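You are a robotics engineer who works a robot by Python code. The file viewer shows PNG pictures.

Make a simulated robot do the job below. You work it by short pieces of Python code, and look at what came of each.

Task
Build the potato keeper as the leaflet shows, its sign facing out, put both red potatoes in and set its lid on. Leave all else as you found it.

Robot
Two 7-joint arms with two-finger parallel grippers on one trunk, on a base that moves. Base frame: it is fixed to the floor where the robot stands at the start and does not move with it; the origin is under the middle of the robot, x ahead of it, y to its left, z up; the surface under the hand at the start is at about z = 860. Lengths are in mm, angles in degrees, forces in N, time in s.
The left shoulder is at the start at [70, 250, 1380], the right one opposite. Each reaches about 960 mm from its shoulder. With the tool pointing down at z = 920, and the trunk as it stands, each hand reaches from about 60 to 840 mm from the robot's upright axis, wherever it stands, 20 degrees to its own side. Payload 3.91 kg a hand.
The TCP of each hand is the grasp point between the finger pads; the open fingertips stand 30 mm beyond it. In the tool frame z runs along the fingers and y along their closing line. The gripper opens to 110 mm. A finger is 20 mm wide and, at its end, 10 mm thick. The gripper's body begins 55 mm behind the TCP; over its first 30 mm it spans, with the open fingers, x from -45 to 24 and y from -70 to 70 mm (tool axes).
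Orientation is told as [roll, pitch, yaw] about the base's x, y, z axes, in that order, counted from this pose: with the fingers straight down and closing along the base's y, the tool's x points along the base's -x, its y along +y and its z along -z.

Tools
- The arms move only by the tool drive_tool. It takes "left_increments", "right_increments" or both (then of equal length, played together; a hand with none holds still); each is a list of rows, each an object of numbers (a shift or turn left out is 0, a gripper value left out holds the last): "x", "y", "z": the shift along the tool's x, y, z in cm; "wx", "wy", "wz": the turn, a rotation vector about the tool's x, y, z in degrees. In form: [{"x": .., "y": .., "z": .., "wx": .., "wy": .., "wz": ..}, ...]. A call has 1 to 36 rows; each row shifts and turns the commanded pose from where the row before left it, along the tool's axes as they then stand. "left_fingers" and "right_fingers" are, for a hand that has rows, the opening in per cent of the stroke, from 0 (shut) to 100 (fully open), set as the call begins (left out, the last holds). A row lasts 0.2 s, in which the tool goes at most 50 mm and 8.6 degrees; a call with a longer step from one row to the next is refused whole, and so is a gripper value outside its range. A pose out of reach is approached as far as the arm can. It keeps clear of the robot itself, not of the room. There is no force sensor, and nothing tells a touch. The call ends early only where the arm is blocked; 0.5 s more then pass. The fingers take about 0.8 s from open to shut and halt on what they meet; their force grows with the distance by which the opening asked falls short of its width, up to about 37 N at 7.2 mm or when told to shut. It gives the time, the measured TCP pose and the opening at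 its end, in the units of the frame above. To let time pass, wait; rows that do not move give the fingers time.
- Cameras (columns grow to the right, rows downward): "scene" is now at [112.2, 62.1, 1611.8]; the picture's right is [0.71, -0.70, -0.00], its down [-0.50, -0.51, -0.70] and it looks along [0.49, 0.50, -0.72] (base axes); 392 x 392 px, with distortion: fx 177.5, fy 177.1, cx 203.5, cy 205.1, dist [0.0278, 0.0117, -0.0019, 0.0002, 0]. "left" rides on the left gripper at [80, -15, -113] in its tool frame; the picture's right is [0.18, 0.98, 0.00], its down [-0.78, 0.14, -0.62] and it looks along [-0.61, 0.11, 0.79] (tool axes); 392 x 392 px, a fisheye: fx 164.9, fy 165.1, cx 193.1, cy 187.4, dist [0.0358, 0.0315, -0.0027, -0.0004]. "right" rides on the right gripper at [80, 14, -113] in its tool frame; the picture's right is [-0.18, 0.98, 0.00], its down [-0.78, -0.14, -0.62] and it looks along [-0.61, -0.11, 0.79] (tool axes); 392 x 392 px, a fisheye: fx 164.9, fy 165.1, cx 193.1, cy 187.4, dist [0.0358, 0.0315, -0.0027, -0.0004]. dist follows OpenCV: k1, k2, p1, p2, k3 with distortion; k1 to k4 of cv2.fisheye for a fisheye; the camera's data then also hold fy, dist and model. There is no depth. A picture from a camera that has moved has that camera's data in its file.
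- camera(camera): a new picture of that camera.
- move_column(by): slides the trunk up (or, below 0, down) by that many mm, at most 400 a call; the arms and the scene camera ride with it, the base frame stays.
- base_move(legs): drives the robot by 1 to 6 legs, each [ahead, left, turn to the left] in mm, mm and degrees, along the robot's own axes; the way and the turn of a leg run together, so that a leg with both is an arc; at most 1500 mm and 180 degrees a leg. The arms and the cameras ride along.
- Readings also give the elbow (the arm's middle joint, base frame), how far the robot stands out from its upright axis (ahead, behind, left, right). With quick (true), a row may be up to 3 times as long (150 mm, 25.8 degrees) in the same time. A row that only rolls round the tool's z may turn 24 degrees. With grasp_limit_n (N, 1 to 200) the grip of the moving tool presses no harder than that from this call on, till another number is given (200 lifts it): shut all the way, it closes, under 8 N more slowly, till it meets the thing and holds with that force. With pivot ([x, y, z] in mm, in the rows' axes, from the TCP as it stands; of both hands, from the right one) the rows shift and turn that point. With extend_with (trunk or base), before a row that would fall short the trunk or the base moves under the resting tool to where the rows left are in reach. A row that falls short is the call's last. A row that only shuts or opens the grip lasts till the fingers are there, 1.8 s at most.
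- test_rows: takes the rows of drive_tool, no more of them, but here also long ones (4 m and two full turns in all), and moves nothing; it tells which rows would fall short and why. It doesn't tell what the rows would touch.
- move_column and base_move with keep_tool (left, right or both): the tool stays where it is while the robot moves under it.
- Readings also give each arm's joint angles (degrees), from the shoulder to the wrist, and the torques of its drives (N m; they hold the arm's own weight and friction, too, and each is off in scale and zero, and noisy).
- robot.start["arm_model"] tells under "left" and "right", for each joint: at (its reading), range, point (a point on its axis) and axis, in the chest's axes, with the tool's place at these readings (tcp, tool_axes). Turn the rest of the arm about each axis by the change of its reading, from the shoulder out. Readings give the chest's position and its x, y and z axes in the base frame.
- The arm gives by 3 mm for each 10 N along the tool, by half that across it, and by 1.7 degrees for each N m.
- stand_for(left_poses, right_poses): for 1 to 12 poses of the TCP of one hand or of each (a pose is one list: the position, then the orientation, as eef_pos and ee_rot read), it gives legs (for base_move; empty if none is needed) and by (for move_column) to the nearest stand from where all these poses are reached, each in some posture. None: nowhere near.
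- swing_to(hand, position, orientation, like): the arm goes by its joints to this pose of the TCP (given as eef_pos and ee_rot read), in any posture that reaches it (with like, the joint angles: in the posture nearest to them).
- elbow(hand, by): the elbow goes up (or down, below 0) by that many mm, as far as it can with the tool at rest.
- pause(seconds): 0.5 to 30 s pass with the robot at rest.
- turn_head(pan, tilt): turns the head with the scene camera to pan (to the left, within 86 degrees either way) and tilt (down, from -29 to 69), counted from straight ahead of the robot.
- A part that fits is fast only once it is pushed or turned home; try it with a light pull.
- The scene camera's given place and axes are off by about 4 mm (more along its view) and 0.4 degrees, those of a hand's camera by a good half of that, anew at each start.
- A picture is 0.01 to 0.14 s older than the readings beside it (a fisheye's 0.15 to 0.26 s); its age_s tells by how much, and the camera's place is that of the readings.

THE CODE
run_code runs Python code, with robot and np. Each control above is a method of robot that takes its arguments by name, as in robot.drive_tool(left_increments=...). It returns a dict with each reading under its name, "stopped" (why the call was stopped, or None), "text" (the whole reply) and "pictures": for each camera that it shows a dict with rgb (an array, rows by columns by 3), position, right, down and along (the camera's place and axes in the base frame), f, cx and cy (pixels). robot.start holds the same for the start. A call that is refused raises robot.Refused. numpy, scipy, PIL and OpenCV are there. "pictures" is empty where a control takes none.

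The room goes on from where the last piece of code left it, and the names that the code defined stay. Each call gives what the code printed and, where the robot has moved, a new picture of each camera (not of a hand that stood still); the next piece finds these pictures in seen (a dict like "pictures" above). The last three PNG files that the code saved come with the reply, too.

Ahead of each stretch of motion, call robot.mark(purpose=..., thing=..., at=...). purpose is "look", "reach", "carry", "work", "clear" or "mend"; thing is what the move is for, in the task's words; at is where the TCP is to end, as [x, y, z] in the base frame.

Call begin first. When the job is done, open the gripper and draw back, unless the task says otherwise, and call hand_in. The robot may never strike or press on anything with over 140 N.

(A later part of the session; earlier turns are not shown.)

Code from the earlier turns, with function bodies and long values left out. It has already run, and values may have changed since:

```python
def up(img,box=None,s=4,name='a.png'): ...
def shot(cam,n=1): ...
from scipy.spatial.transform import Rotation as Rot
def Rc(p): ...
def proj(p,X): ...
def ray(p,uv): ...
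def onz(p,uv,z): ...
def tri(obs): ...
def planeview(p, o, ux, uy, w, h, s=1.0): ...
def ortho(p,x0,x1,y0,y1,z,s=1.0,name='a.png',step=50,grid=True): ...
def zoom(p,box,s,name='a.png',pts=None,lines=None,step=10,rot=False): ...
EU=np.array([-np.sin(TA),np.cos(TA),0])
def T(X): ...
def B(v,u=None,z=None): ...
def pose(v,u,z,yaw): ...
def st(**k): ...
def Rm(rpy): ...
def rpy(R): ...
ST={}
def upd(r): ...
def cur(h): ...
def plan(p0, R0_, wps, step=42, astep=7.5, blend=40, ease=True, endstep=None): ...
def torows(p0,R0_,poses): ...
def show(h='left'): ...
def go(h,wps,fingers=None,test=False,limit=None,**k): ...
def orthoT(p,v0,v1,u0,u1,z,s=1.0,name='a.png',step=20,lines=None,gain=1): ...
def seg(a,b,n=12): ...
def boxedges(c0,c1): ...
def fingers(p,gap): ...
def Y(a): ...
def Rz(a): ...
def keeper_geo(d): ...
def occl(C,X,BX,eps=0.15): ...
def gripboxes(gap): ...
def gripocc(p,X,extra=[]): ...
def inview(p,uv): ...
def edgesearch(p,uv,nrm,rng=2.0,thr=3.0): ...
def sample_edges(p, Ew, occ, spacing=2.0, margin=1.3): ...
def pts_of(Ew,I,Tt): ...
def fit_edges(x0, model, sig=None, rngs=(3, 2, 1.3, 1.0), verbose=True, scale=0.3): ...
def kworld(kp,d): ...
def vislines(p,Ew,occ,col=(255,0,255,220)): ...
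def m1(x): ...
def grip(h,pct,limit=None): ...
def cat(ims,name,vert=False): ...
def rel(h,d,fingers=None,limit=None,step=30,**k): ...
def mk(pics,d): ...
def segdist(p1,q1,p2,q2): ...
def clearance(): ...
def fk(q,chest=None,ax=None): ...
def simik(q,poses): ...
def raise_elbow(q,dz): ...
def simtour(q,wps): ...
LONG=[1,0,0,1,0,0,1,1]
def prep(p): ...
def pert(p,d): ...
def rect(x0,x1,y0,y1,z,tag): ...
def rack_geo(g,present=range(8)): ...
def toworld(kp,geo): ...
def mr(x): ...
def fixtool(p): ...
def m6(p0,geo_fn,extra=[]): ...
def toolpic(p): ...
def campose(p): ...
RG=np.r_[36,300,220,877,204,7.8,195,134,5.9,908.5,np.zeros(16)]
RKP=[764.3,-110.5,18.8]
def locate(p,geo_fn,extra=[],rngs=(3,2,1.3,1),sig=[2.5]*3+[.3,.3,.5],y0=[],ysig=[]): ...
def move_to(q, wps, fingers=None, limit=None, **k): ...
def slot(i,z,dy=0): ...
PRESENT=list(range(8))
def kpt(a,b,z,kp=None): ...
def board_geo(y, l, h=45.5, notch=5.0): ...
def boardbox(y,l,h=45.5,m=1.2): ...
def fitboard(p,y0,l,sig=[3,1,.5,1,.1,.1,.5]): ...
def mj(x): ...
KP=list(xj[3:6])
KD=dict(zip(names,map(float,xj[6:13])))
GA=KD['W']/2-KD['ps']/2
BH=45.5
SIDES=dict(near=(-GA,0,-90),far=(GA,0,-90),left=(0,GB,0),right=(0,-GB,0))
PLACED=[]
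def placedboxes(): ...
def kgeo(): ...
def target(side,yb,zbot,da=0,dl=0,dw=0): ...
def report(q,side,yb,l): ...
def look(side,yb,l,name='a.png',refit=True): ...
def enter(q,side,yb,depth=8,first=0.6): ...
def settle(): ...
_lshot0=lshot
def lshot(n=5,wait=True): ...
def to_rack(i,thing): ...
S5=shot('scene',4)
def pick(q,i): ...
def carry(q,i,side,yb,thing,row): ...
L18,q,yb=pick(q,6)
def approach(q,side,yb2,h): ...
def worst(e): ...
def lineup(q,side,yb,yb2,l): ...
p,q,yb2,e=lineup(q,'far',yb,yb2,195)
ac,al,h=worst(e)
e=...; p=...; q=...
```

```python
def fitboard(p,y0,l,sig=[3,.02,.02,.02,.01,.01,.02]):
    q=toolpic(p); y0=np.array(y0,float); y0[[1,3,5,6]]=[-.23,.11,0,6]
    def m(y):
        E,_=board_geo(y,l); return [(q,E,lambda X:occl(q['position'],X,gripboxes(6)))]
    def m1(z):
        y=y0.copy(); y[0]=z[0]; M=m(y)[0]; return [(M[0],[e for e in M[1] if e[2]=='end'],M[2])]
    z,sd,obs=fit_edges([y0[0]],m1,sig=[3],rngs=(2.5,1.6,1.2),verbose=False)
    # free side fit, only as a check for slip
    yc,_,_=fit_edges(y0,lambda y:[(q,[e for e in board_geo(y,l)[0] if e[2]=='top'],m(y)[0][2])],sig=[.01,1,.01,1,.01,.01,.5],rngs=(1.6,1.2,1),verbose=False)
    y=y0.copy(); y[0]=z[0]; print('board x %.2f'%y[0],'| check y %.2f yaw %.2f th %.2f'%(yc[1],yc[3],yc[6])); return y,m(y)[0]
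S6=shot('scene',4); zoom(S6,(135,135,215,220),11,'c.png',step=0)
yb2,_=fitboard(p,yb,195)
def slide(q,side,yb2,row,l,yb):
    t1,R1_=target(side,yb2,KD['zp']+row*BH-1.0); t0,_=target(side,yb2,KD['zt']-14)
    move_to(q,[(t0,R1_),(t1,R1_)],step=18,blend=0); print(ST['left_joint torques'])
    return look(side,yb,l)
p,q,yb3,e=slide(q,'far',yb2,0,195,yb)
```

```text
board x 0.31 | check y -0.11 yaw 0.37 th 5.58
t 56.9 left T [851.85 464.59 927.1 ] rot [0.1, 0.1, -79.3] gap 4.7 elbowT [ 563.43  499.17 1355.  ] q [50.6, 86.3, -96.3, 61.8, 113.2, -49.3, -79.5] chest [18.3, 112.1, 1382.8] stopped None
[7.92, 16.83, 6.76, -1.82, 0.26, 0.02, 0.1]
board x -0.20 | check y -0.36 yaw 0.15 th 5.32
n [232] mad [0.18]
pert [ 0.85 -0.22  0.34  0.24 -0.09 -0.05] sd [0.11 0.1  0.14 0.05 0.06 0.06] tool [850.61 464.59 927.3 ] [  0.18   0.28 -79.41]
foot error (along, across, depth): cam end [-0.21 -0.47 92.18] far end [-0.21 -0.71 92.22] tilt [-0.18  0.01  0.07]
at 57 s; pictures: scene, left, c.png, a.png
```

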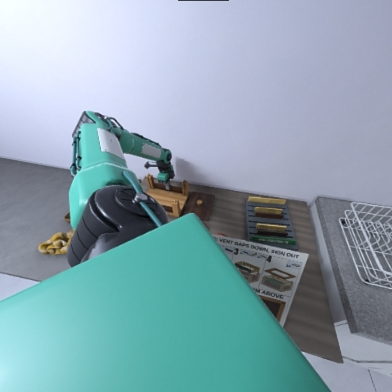

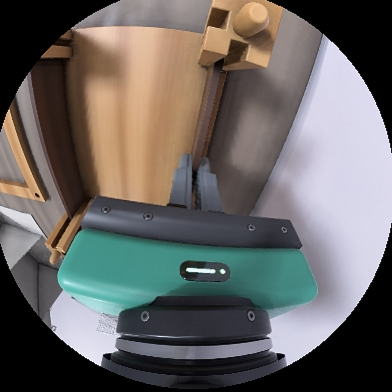

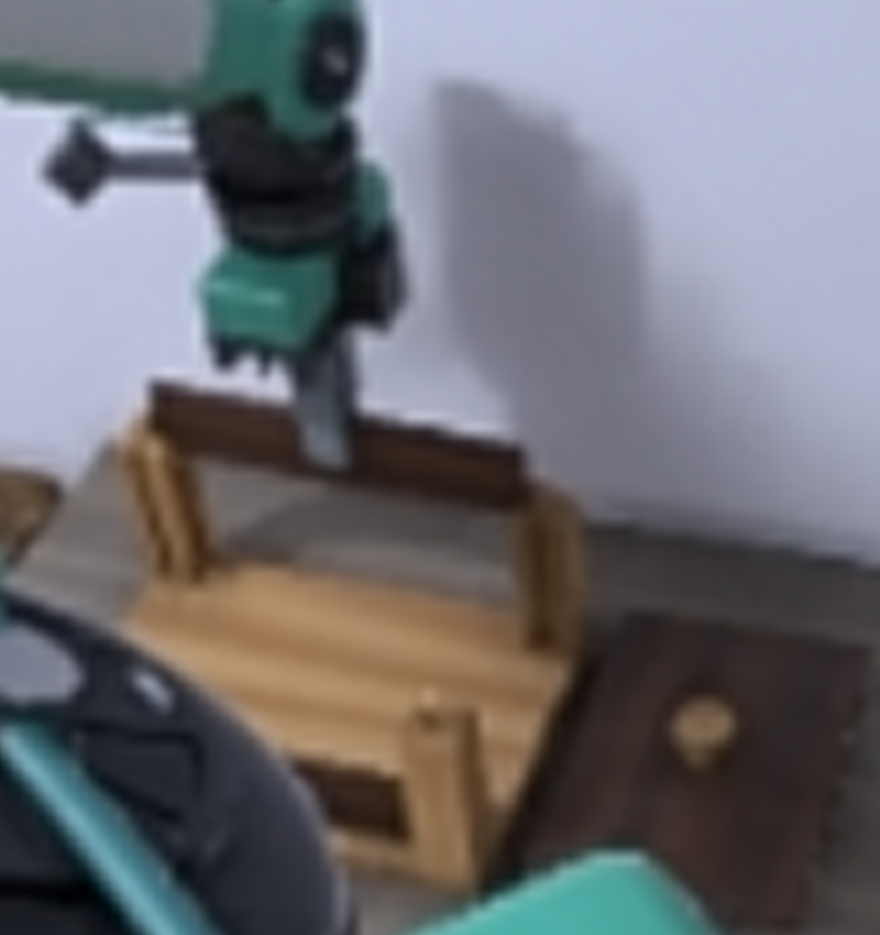

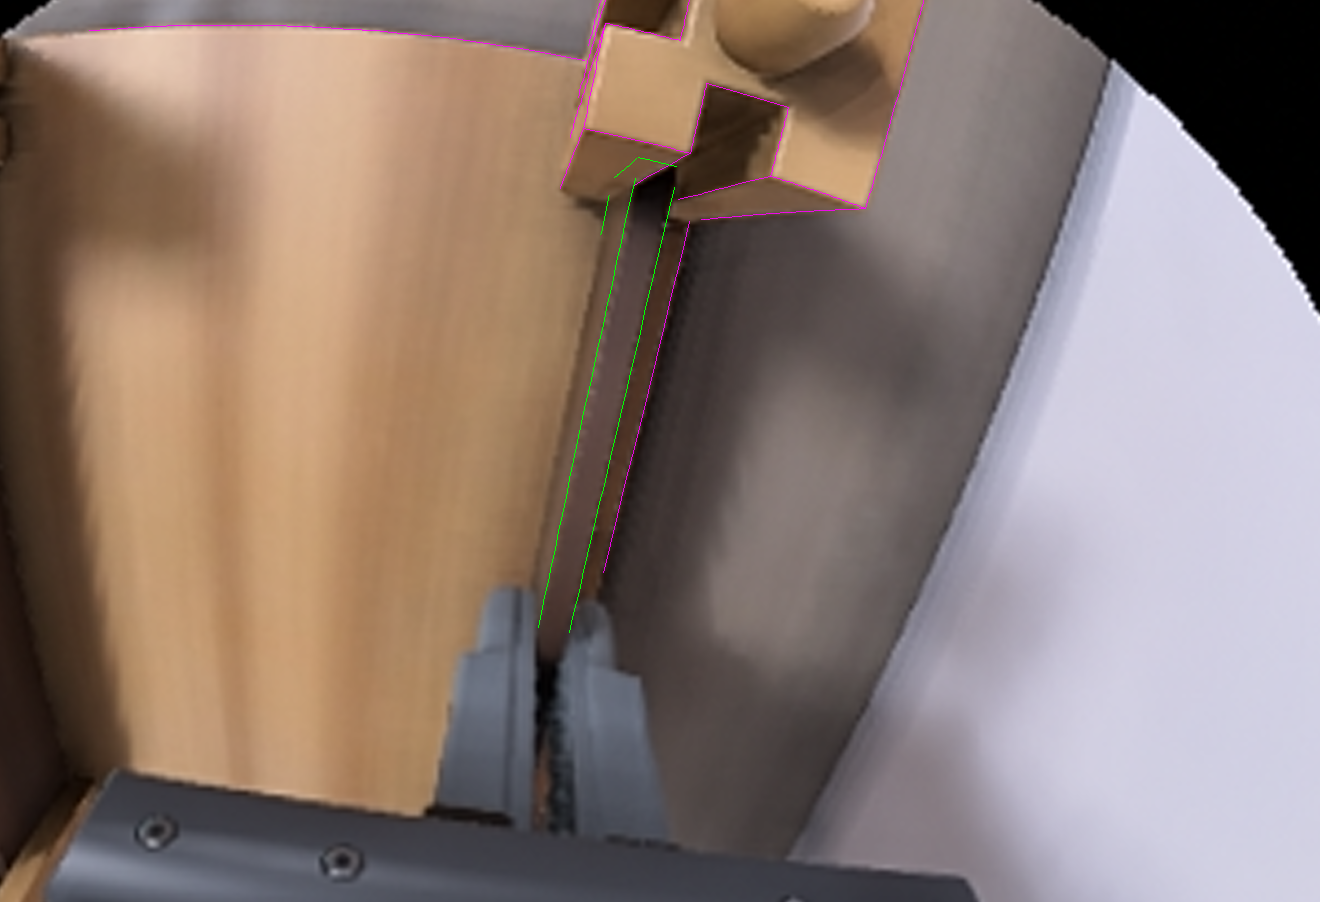

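```python
PLACED.append(('far',0)); BH=45.0; RG[7]=135
robot.mark(purpose="clear", thing="second long dark board", at=list(kpt(GA,0,1025)))
grip('left',22)
p,q=to_rack(4,'short dark board')
d=q['Rt'].T@(slot(4,915)-q['tcp']); assert np.abs(d[:2]).max()<6
p,q,yb=pick(q,4)
assert abs(ST['left_finger_gap']-4.7)<1
carry(q,4,'left',yb,'short dark board',0)
L20,q,yb2,e=look('left',yb,135)
zoom(L20,(175,55,245,125),14,'b.png',step=10,lines=vislines(*fitboard(L20,yb,135)[1],col=(0,255,0,255)))
```

```text
t 58.0 left T [849.95 463.24 926.3 ] rot [0.0, 0.1, -79.3] gap 23.7 elbowT [ 563.75  501.76 1351.9 ] q [50.5, 86.1, -96.3, 61.6, 113.4, -49.4, -79.6] chest [18.5, 111.9, 1382.8] stopped None
t 63.0 left T [ 786.03 -105.67  946.9 ] rot [0.2, 0.1, -71.0] gap 23.7 elbowT [ 643.05  218.84 1259.2 ] q [67.5, 41.5, -87.9, 65.9, 79.3, -71.2, -12.3] chest [20.1, 111.1, 1378.5] stopped None
leaflet top to upper arm axis 176, forearm axis 219 shoulder [ 260.53  236.38 1379.41]
n [520] mad [0.15]
pert [-2.04 -1.57 -0.86  0.03 -0.01  0.38] sd [0.16 0.21 0.08 0.07 0.05 0.03] tool [ 785.33 -107.1   943.98] [  0.21   0.08 -70.54]
slot in tool [-0.63 -3.41 28.97]
t 64.4 left T [ 781.74 -108.79  917.3 ] rot [0.2, 0.1, -71.3] gap 23.7 elbowT [ 636.83  208.66 1242.6 ] q [65.2, 39.6, -87.9, 62.8, 78.6, -69.0, -13.6] chest [20.2, 111.0, 1378.5] stopped None
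t 64.9 left T [ 782.03 -108.85  917.6 ] rot [-0.1, 0.1, -71.7] gap 4.5 elbowT [ 636.83  208.66 1242.6 ] q [65.2, 39.6, -87.7, 62.6, 78.9, -69.2, -14.2] chest [20.3, 111.1, 1378.5] stopped None
n [499] mad [0.16]
pert [-1.31 -0.18 -0.76 -0.17  0.17  0.13] sd [0.12 0.16 0.06 0.06 0.04 0.03] tool [ 781.93 -109.56  916.15] [ -0.33   0.07 -71.56]
board top centre in tool [1.36 0.43 7.65] tilt [-0.33 -0.08 -0.36]
t 70.2 left T [ 778.95  573.38 1034.2 ] rot [-0.2, 0.0, 10.6] gap 4.5 elbowT [ 461.63  583.25 1419.7 ] q [66.1, 107.8, -103.7, 75.4, 108.9, -57.1, 4.3] chest [17.8, 113.3, 1382.8] stopped None
leaflet top to upper arm axis 308, forearm axis 383 shoulder [ 258.71  238.99 1383.5 ]
board x 2.35 | check y -0.26 yaw 0.04 th 5.79
n [302] mad [0.16]
pert [ 0.56 -0.74  1.65  0.16  0.1   0.07] sd [0.29 0.43 0.52 0.12 0.08 0.03] tool [ 778.9   574.39 1035.85] [-0.09  0.05 10.54]
foot error (along, across, depth): cam end [ -0.19   2.45 -16.87] far end [ -0.19   2.16 -16.93] tilt [ 0.09 -0.03  0.12]
board x 2.35 | check y -0.26 yaw 0.04 th 5.79
at 71 s; pictures: scene, left, a.png, b.png
```

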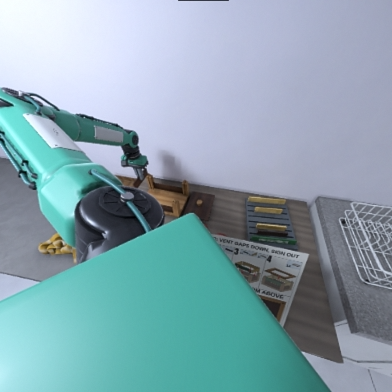

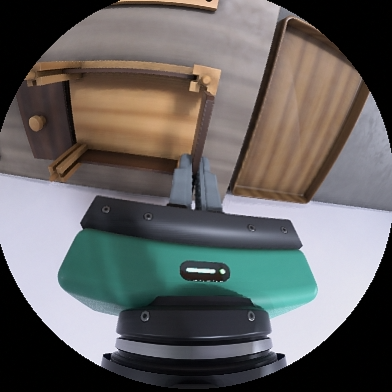

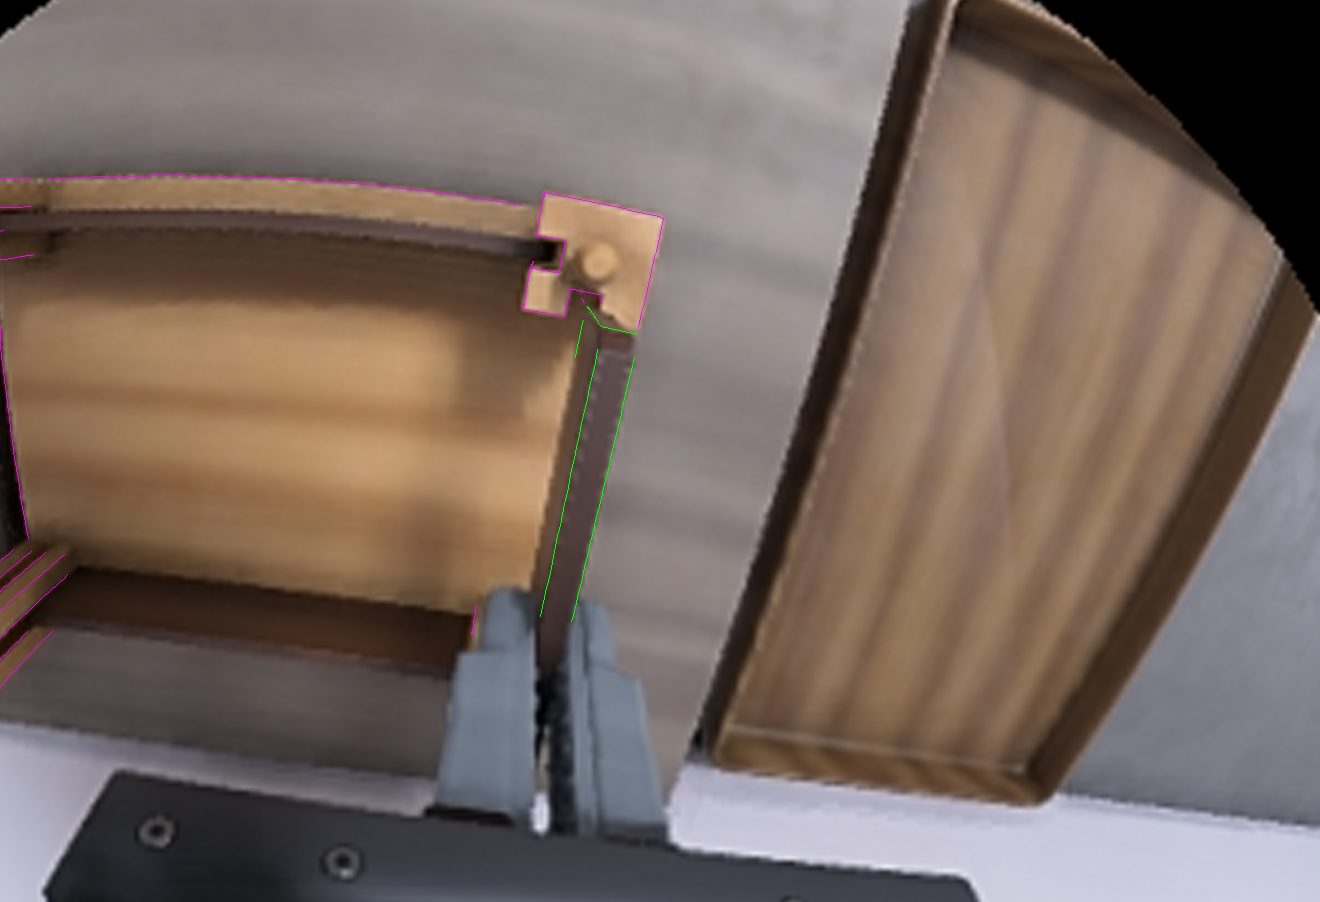

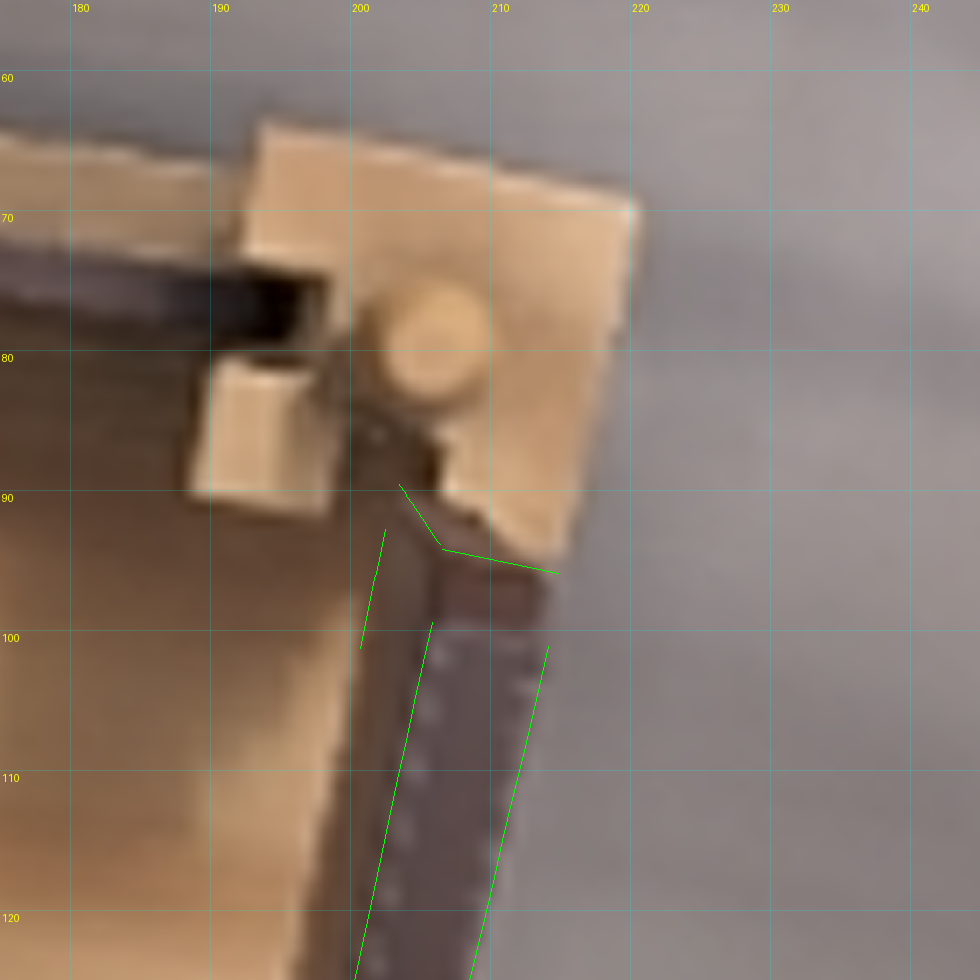

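```python
_fb=fitboard
def fitboard(p,y0,l):
    y,M=_fb(p,y0,l); y[0]=0.5*(np.clip(y[0],y0[0]-2,y0[0]+2)+y0[0]); return y,M
yb2,_=fitboard(L20,yb,135)
def insert_start(q,side,yb,yb2,l,thing,row):
    p,q,yb2,e=lineup(q,side,yb,yb2,l)
    ac,al,h=worst(e)
    if not(ac<0.8 and al<1.0): print('NOT LINED UP'); return p,q,yb2,e,False
    robot.mark(purpose="work", thing=thing, at=list(target(side,yb2,KD['zp']+row*BH)[0]))
    enter(q,side,yb2,first=min(2,h*.5)); p0=p
    p,q,yb3,e=look(side,yb,l)
    cat([zoom(a,(175,30,245,150),8,None,step=10) for a in(p0,p)],'b.png')
    return p,q,yb2,e,True
p,q,yb2,e,ok=insert_start(q,'left',yb,yb2,135,'short dark board',0)
```

```text
board x 2.35 | check y -0.26 yaw 0.04 th 5.79
board x 2.30 | check y -0.38 yaw 0.17 th 5.86
n [301] mad [0.15]
pert [ 0.52 -1.62  0.5   0.13  0.    0.02] sd [0.28 0.42 0.52 0.11 0.08 0.02] tool [ 778.56  571.71 1023.36] [-0.1  -0.06 10.51]
foot error (along, across, depth): cam end [-0.51 -0.21 -4.24] far end [-0.5  -0.57 -4.57] tilt [ 0.1  -0.14  0.15]
t 73.4 left T [ 776.82  570.85 1008.9 ] rot [-0.1, 0.2, 11.0] gap 4.5 elbowT [ 470.24  579.9  1415.2 ] q [65.8, 105.7, -107.2, 74.3, 110.8, -53.6, 4.3] chest [17.6, 113.5, 1382.8] stopped None
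board x 2.32 | check y -0.55 yaw 0.41 th 5.98
n [307] mad [0.15]
pert [ 0.51 -1.09  0.63  0.04  0.14  0.12] sd [0.27 0.37 0.47 0.1  0.08 0.02] tool [ 777.38  571.65 1010.61] [-0.08 -0.   10.93]
foot error (along, across, depth): cam end [ 0.73 -0.78  8.44] far end [ 0.74 -0.15  8.25] tilt [ 0.08 -0.08 -0.27]
at 74 s; pictures: scene, left, a.png, b.png
```

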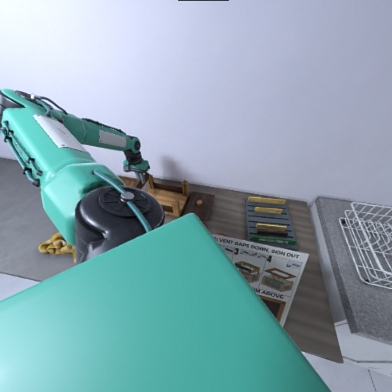

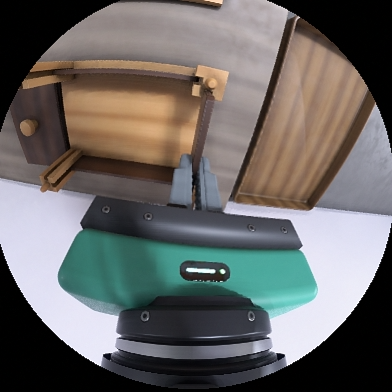

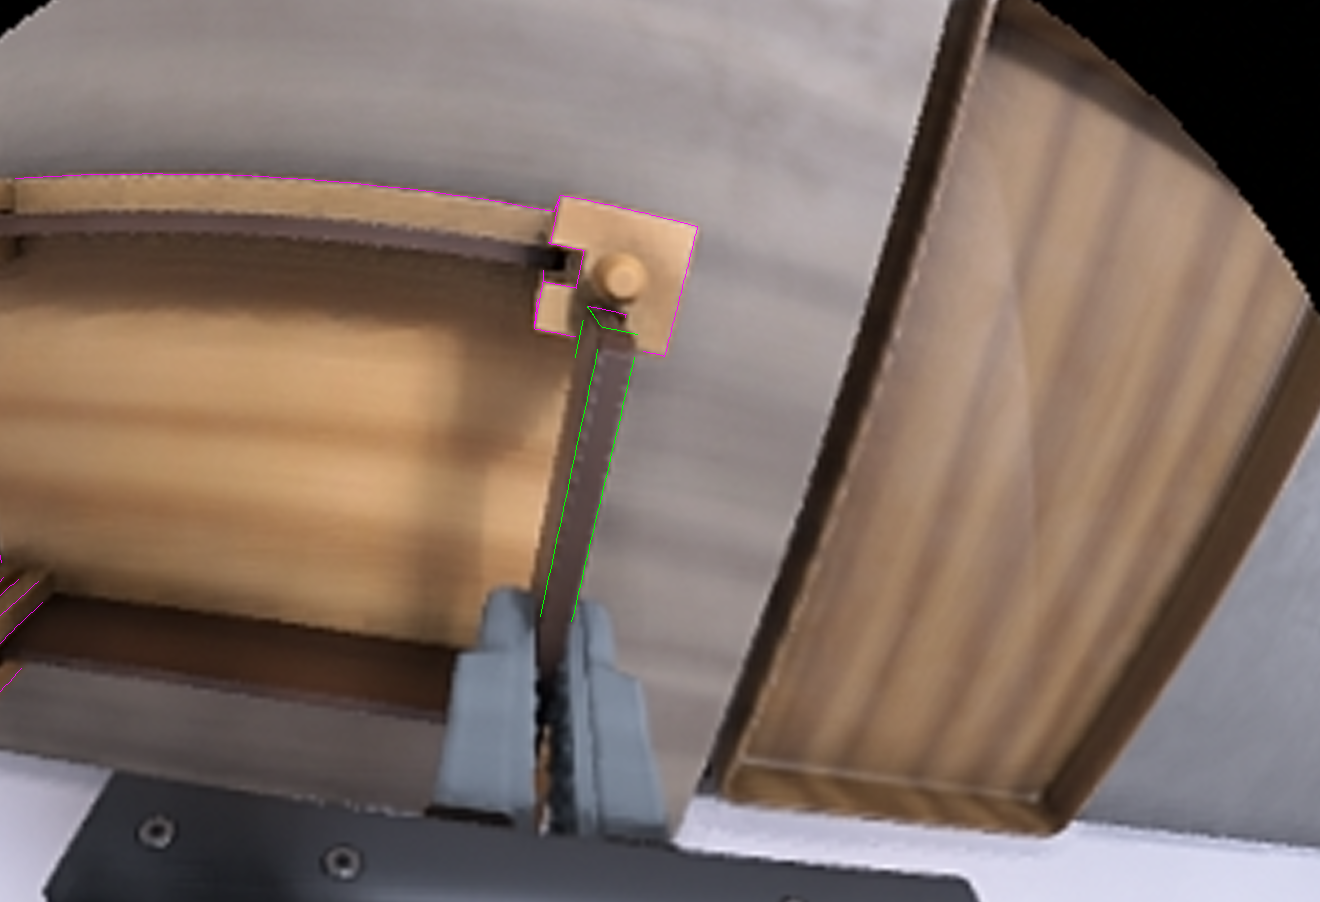

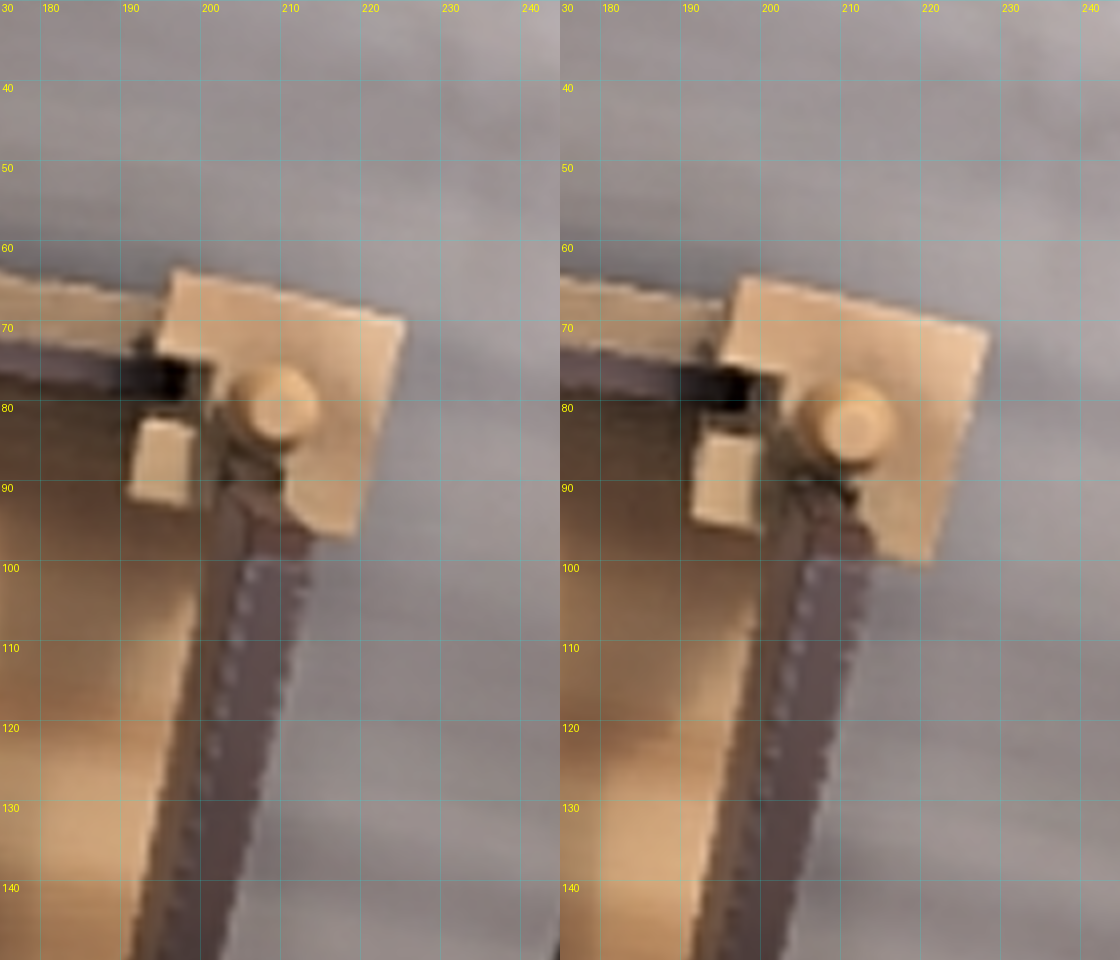

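```python
p,q,yb3,e=slide(q,'left',yb2,0,135,yb)
zoom(p,(0,0,392,230),3.2,'c.png',step=0)
assert min(e[0][2],e[1][2])>89.5
def release(side,row,thing):
    PLACED.append((side,row)); a,b,w=SIDES[side]
    robot.mark(purpose="clear", thing=thing, at=list(kpt(a,b,1030)))
    grip('left',22)
def fetch(i,side,thing,row):
    l=195 if LONG[i] else 135
    p,q=to_rack(i,thing)
    d=q['Rt'].T@(slot(i,915)-q['tcp']); assert np.abs(d[:2]).max()<6
    p,q,yb=pick(q,i)
    assert abs(ST['left_finger_gap']-4.7)<1
    carry(q,i,side,yb,thing,row)
    p,q,yb2,e=look(side,yb,l)
    return p,q,yb,yb2,e
release('left',0,'short dark board')
p,q,yb,yb2,e=fetch(1,'right','second short dark board',0)
```

```text
t 75.7 left T [778.46 569.91 927.3 ] rot [0.4, 0.2, 10.5] gap 4.5 elbowT [ 516.5   544.45 1383.1 ] q [65.4, 96.4, -121.0, 66.4, 123.0, -42.8, -2.2] chest [17.6, 114.0, 1380.8] stopped None
[3.38, 10.98, 5.68, -4.28, -0.08, 0.09, -0.02]
board x 2.03 | check y -0.15 yaw -0.20 th 5.89
n [384] mad [0.12]
pert [ 0.06 -1.6   1.59  0.17  0.12  0.2 ] sd [0.07 0.07 0.1  0.04 0.04 0.01] tool [778.09 571.14 928.57] [ 0.4   0.31 10.49]
foot error (along, across, depth): cam end [ 0.17 -0.3  90.11] far end [ 0.17 -0.7  90.65] tilt [-0.4   0.23  0.17]
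t 76.7 left T [778.74 570.26 927.  ] rot [0.4, 0.3, 10.5] gap 23.7 elbowT [ 522.81  546.45 1383.7 ] q [65.4, 96.3, -121.0, 66.4, 123.0, -42.8, -2.3] chest [18.1, 114.4, 1380.8] stopped None
t 82.3 left T [ 675.92 -121.4   948.3 ] rot [0.1, -0.4, -71.0] gap 23.7 elbowT [ 644.59  233.22 1261.9 ] q [67.2, 43.6, -91.6, 85.2, 74.1, -71.2, 6.4] chest [19.1, 110.7, 1381.1] stopped None
leaflet top to upper arm axis 179, forearm axis 205 shoulder [ 259.48  236.18 1382.05]
n [486] mad [0.11]
pert [ 0.2  -1.69 -1.05  0.    0.03  0.45] sd [0.15 0.23 0.17 0.06 0.05 0.03] tool [ 674.65 -121.71  947.27] [  0.08  -0.28 -70.46]
slot in tool [-0.43  0.29 32.27]
t 83.6 left T [ 675.52 -120.81  916.3 ] rot [-0.1, 0.1, -71.9] gap 23.7 elbowT [ 637.87  222.53 1245.7 ] q [64.7, 41.7, -91.9, 81.6, 73.1, -68.8, 4.3] chest [19.4, 110.4, 1381.1] stopped None
t 84.2 left T [ 675.76 -120.65  916.6 ] rot [-0.1, 0.1, -71.8] gap 4.9 elbowT [ 638.2   222.15 1246.9 ] q [64.7, 41.7, -91.9, 81.5, 73.2, -68.9, 4.3] chest [19.2, 110.6, 1381.1] stopped None
n [429] mad [0.14]
pert [-1.91 -2.61 -0.87 -0.    0.12  0.4 ] sd [0.1  0.18 0.14 0.06 0.04 0.03] tool [ 674.79 -122.75  914.85] [ -0.15   0.03 -71.45]
board top centre in tool [0.46 0.36 6.35] tilt [-0.15 -0.03 -0.25]
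t 89.0 left T [ 776.46  358.81 1037.2 ] rot [-0.1, -0.2, 10.3] gap 4.9 elbowT [ 505.33  554.43 1397.6 ] q [67.4, 99.5, -94.5, 95.6, 91.1, -62.7, 38.9] chest [18.3, 113.0, 1380.6] stopped None
leaflet top to upper arm axis 291, forearm axis 302 shoulder [ 259.14  238.59 1381.39]
board x 0.75 | check y -0.31 yaw -0.06 th 6.06
n [298] mad [0.14]
pert [ 0.41 -0.9  -0.92  0.37 -0.01  0.02] sd [0.27 0.35 0.35 0.09 0.07 0.03] tool [ 777.33  358.19 1037.66] [ 0.24 -0.15 10.33]
foot error (along, across, depth): cam end [ -3.33  -0.85 -19.79] far end [ -3.33  -1.63 -20.21] tilt [-0.24 -0.18  0.33]
at 90 s; pictures: scene, left, c.png, a.png
```

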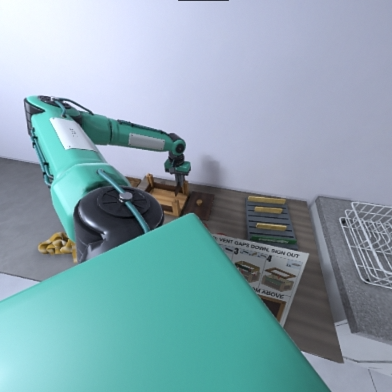

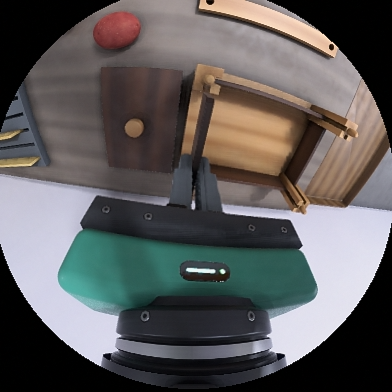

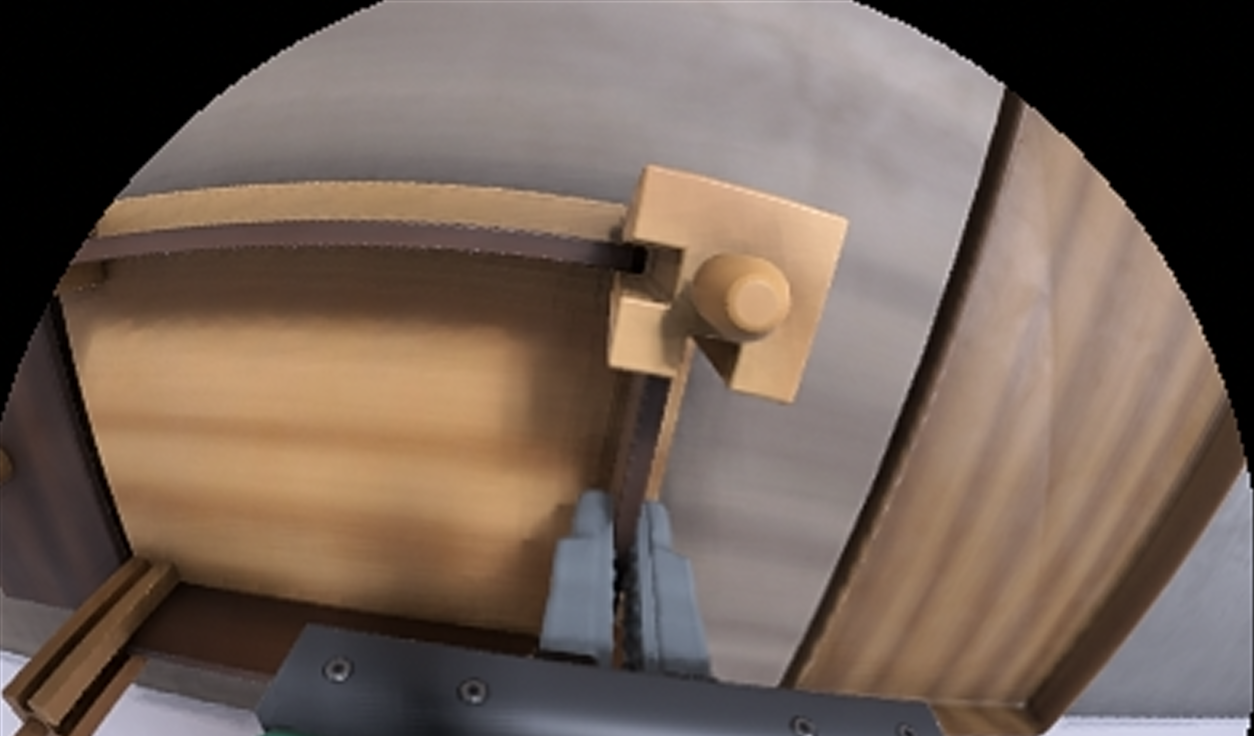

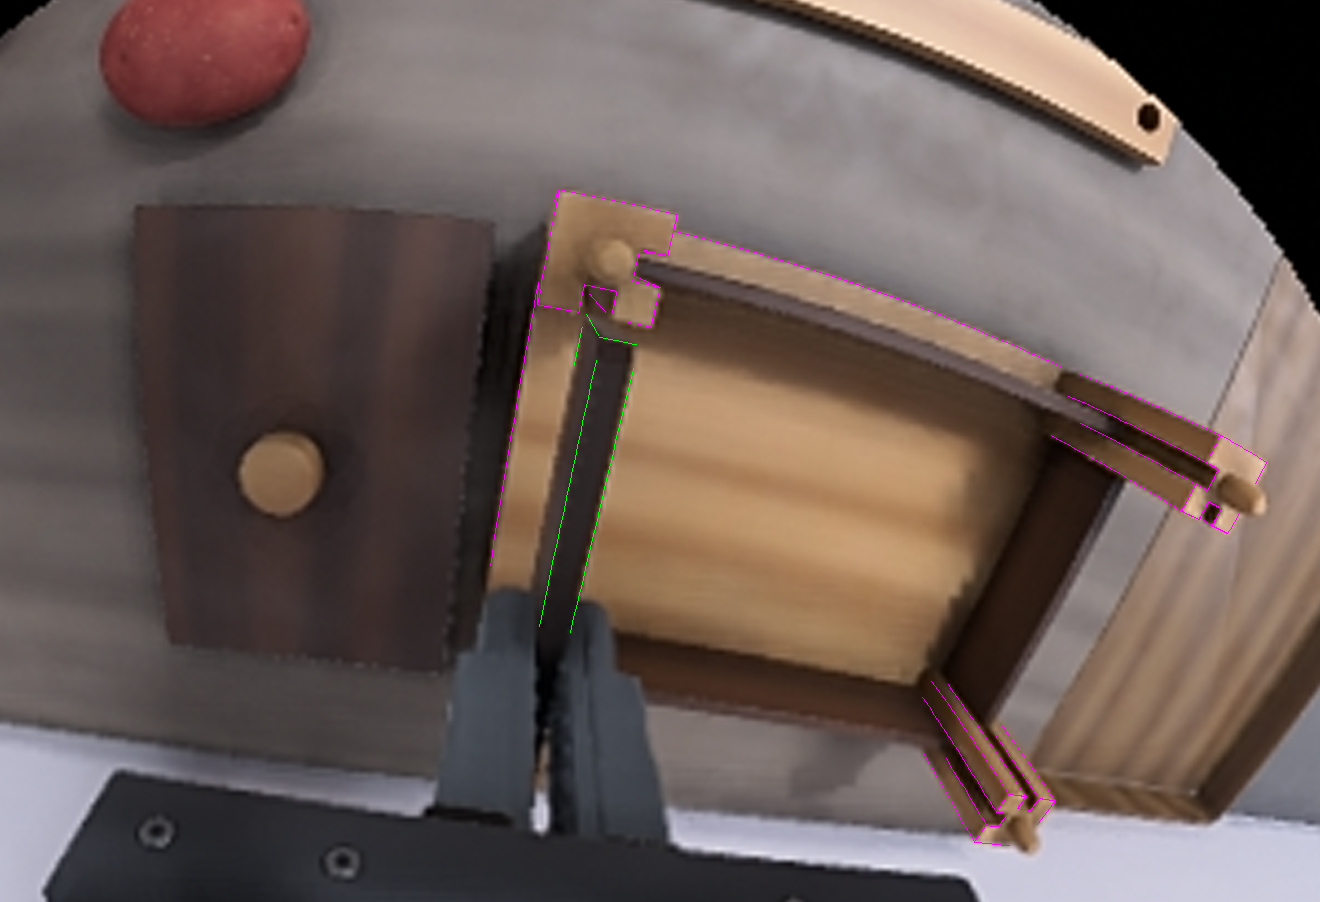

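```python
L21=p
p,q,yb2,e,ok=insert_start(q,'right',yb,yb2,135,'second short dark board',0)
```

```text
board x 0.87 | check y -0.29 yaw -0.10 th 6.07
n [297] mad [0.14]
pert [ 0.52 -0.87 -0.22  0.25  0.01  0.04] sd [0.24 0.3  0.33 0.08 0.07 0.03] tool [ 774.24  361.38 1022.39] [ 0.18 -0.11 10.35]
foot error (along, across, depth): cam end [-0.11  2.21 -4.56] far end [-0.1   1.48 -4.89] tilt [-0.18 -0.14  0.31]
board x 0.89 | check y -0.28 yaw -0.12 th 6.08
n [298] mad [0.13]
pert [ 0.96 -1.65 -0.57  0.27  0.2   0.08] sd [0.23 0.3  0.34 0.09 0.07 0.02] tool [ 774.78  360.11 1020.  ] [ 0.18 -0.01 10.86]
foot error (along, across, depth): cam end [-0.56  0.34 -2.29] far end [-0.56  0.8  -2.38] tilt [-0.18 -0.04 -0.19]
board x 0.75 | check y -0.32 yaw -0.07 th 6.09
n [290] mad [0.12]
pert [ 0.67 -0.37 -0.16  0.23  0.13  0.08] sd [0.24 0.32 0.35 0.09 0.07 0.02] tool [ 773.83  359.23 1019.27] [-0.42  0.4  10.84]
foot error (along, across, depth): cam end [ 0.68 -1.07 -2.05] far end [ 0.68 -0.65 -1.18] tilt [ 0.42  0.37 -0.18]
NOT LINED UP
at 94 s; pictures: scene, left, a.png
```

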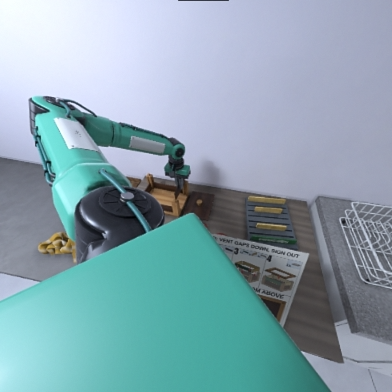

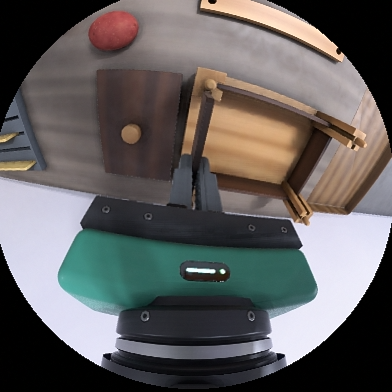

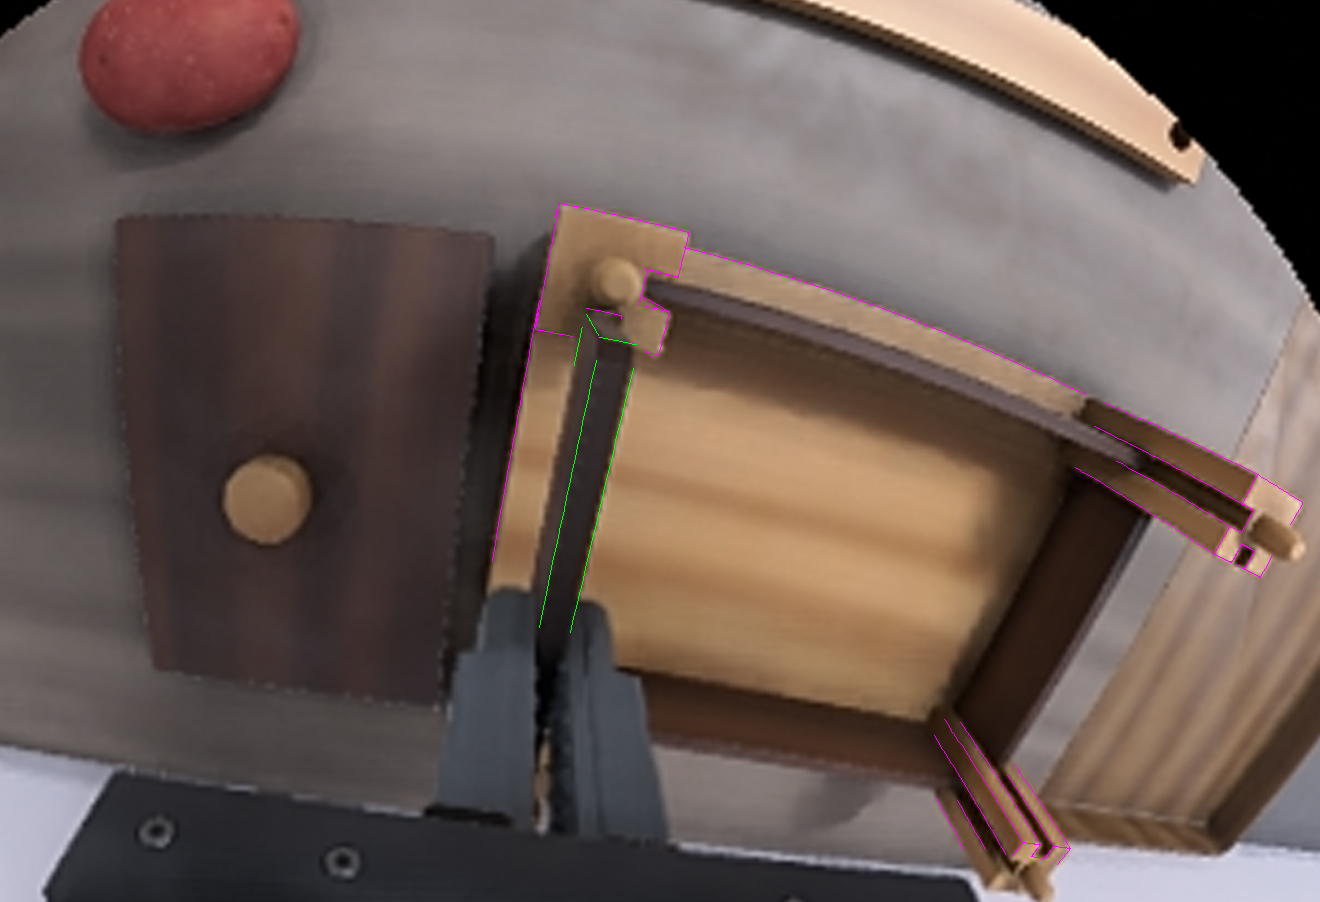

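```python
def nudge(q,side,e,gain=0.7,down=0.5):
    Rb=Y(KP[2]+SIDES[side][2]); m=(e[0]+e[1])/2
    d=Rb@np.array([-m[0]*gain*.7,-m[1]*gain,down])
    upd(robot.drive_tool(left_increments=torows(q['tcp'],q['Rt'],[(q['tcp']+d,q['Rt'])])))
def push_in(q,side,e,depth=8,gain=0.5):
    Rb=Y(KP[2]+SIDES[side][2]); m=(e[0]+e[1])/2; h=-m[2]; c=np.array([-m[0]*gain,-m[1]*gain,0])
    poses=[(q['tcp']+Rb@(c+[0,0,z]),q['Rt']) for z in(h*.6,h+2,h+depth*.6,h+depth)]
    upd(robot.drive_tool(left_increments=torows(q['tcp'],q['Rt'],poses))); show()
nudge(q,'right',e,down=0.3)
p0,q,yb2,e=look('right',yb,135)
ac,al,h=worst(e)
if ac<0.75:
    robot.mark(purpose="work", thing="second short dark board", at=list(target('right',yb2,KD['zp'])[0]))
    push_in(q,'right',e)
    p,q,yb3,e=look('right',yb,135)
    cat([zoom(a,(175,30,245,150),8,None,step=10) for a in(p0,p)],'b.png')
```

```text
board x 0.77 | check y -0.30 yaw -0.10 th 6.09
n [289] mad [0.12]
pert [-0.1  -1.66 -0.57  0.24  0.14  0.03] sd [0.23 0.28 0.34 0.08 0.07 0.02] tool [ 773.84  359.82 1019.14] [-0.44  0.42 10.86]
foot error (along, across, depth): cam end [ 0.69 -0.51 -1.94] far end [ 0.7  -0.05 -1.03] tilt [ 0.44  0.39 -0.19]
t 95.6 left T [ 774.28  359.14 1010.8 ] rot [-0.7, 0.3, 10.8] gap 4.9 elbowT [ 513.3   548.86 1395.2 ] q [65.4, 97.8, -96.7, 93.8, 92.4, -58.4, 38.5] chest [18.1, 113.0, 1380.6] stopped None
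board x 0.79 | check y -0.31 yaw -0.09 th 6.10
n [292] mad [0.13]
pert [1.58 0.09 1.13 0.23 0.16 0.1 ] sd [0.22 0.25 0.31 0.08 0.07 0.02] tool [ 774.54  360.01 1009.73] [-0.43  0.49 10.84]
foot error (along, across, depth): cam end [ 0.08 -0.29  7.37] far end [0.09 0.14 8.46] tilt [ 0.43  0.46 -0.18]
at 96 s; pictures: scene, left, a.png, b.png
```

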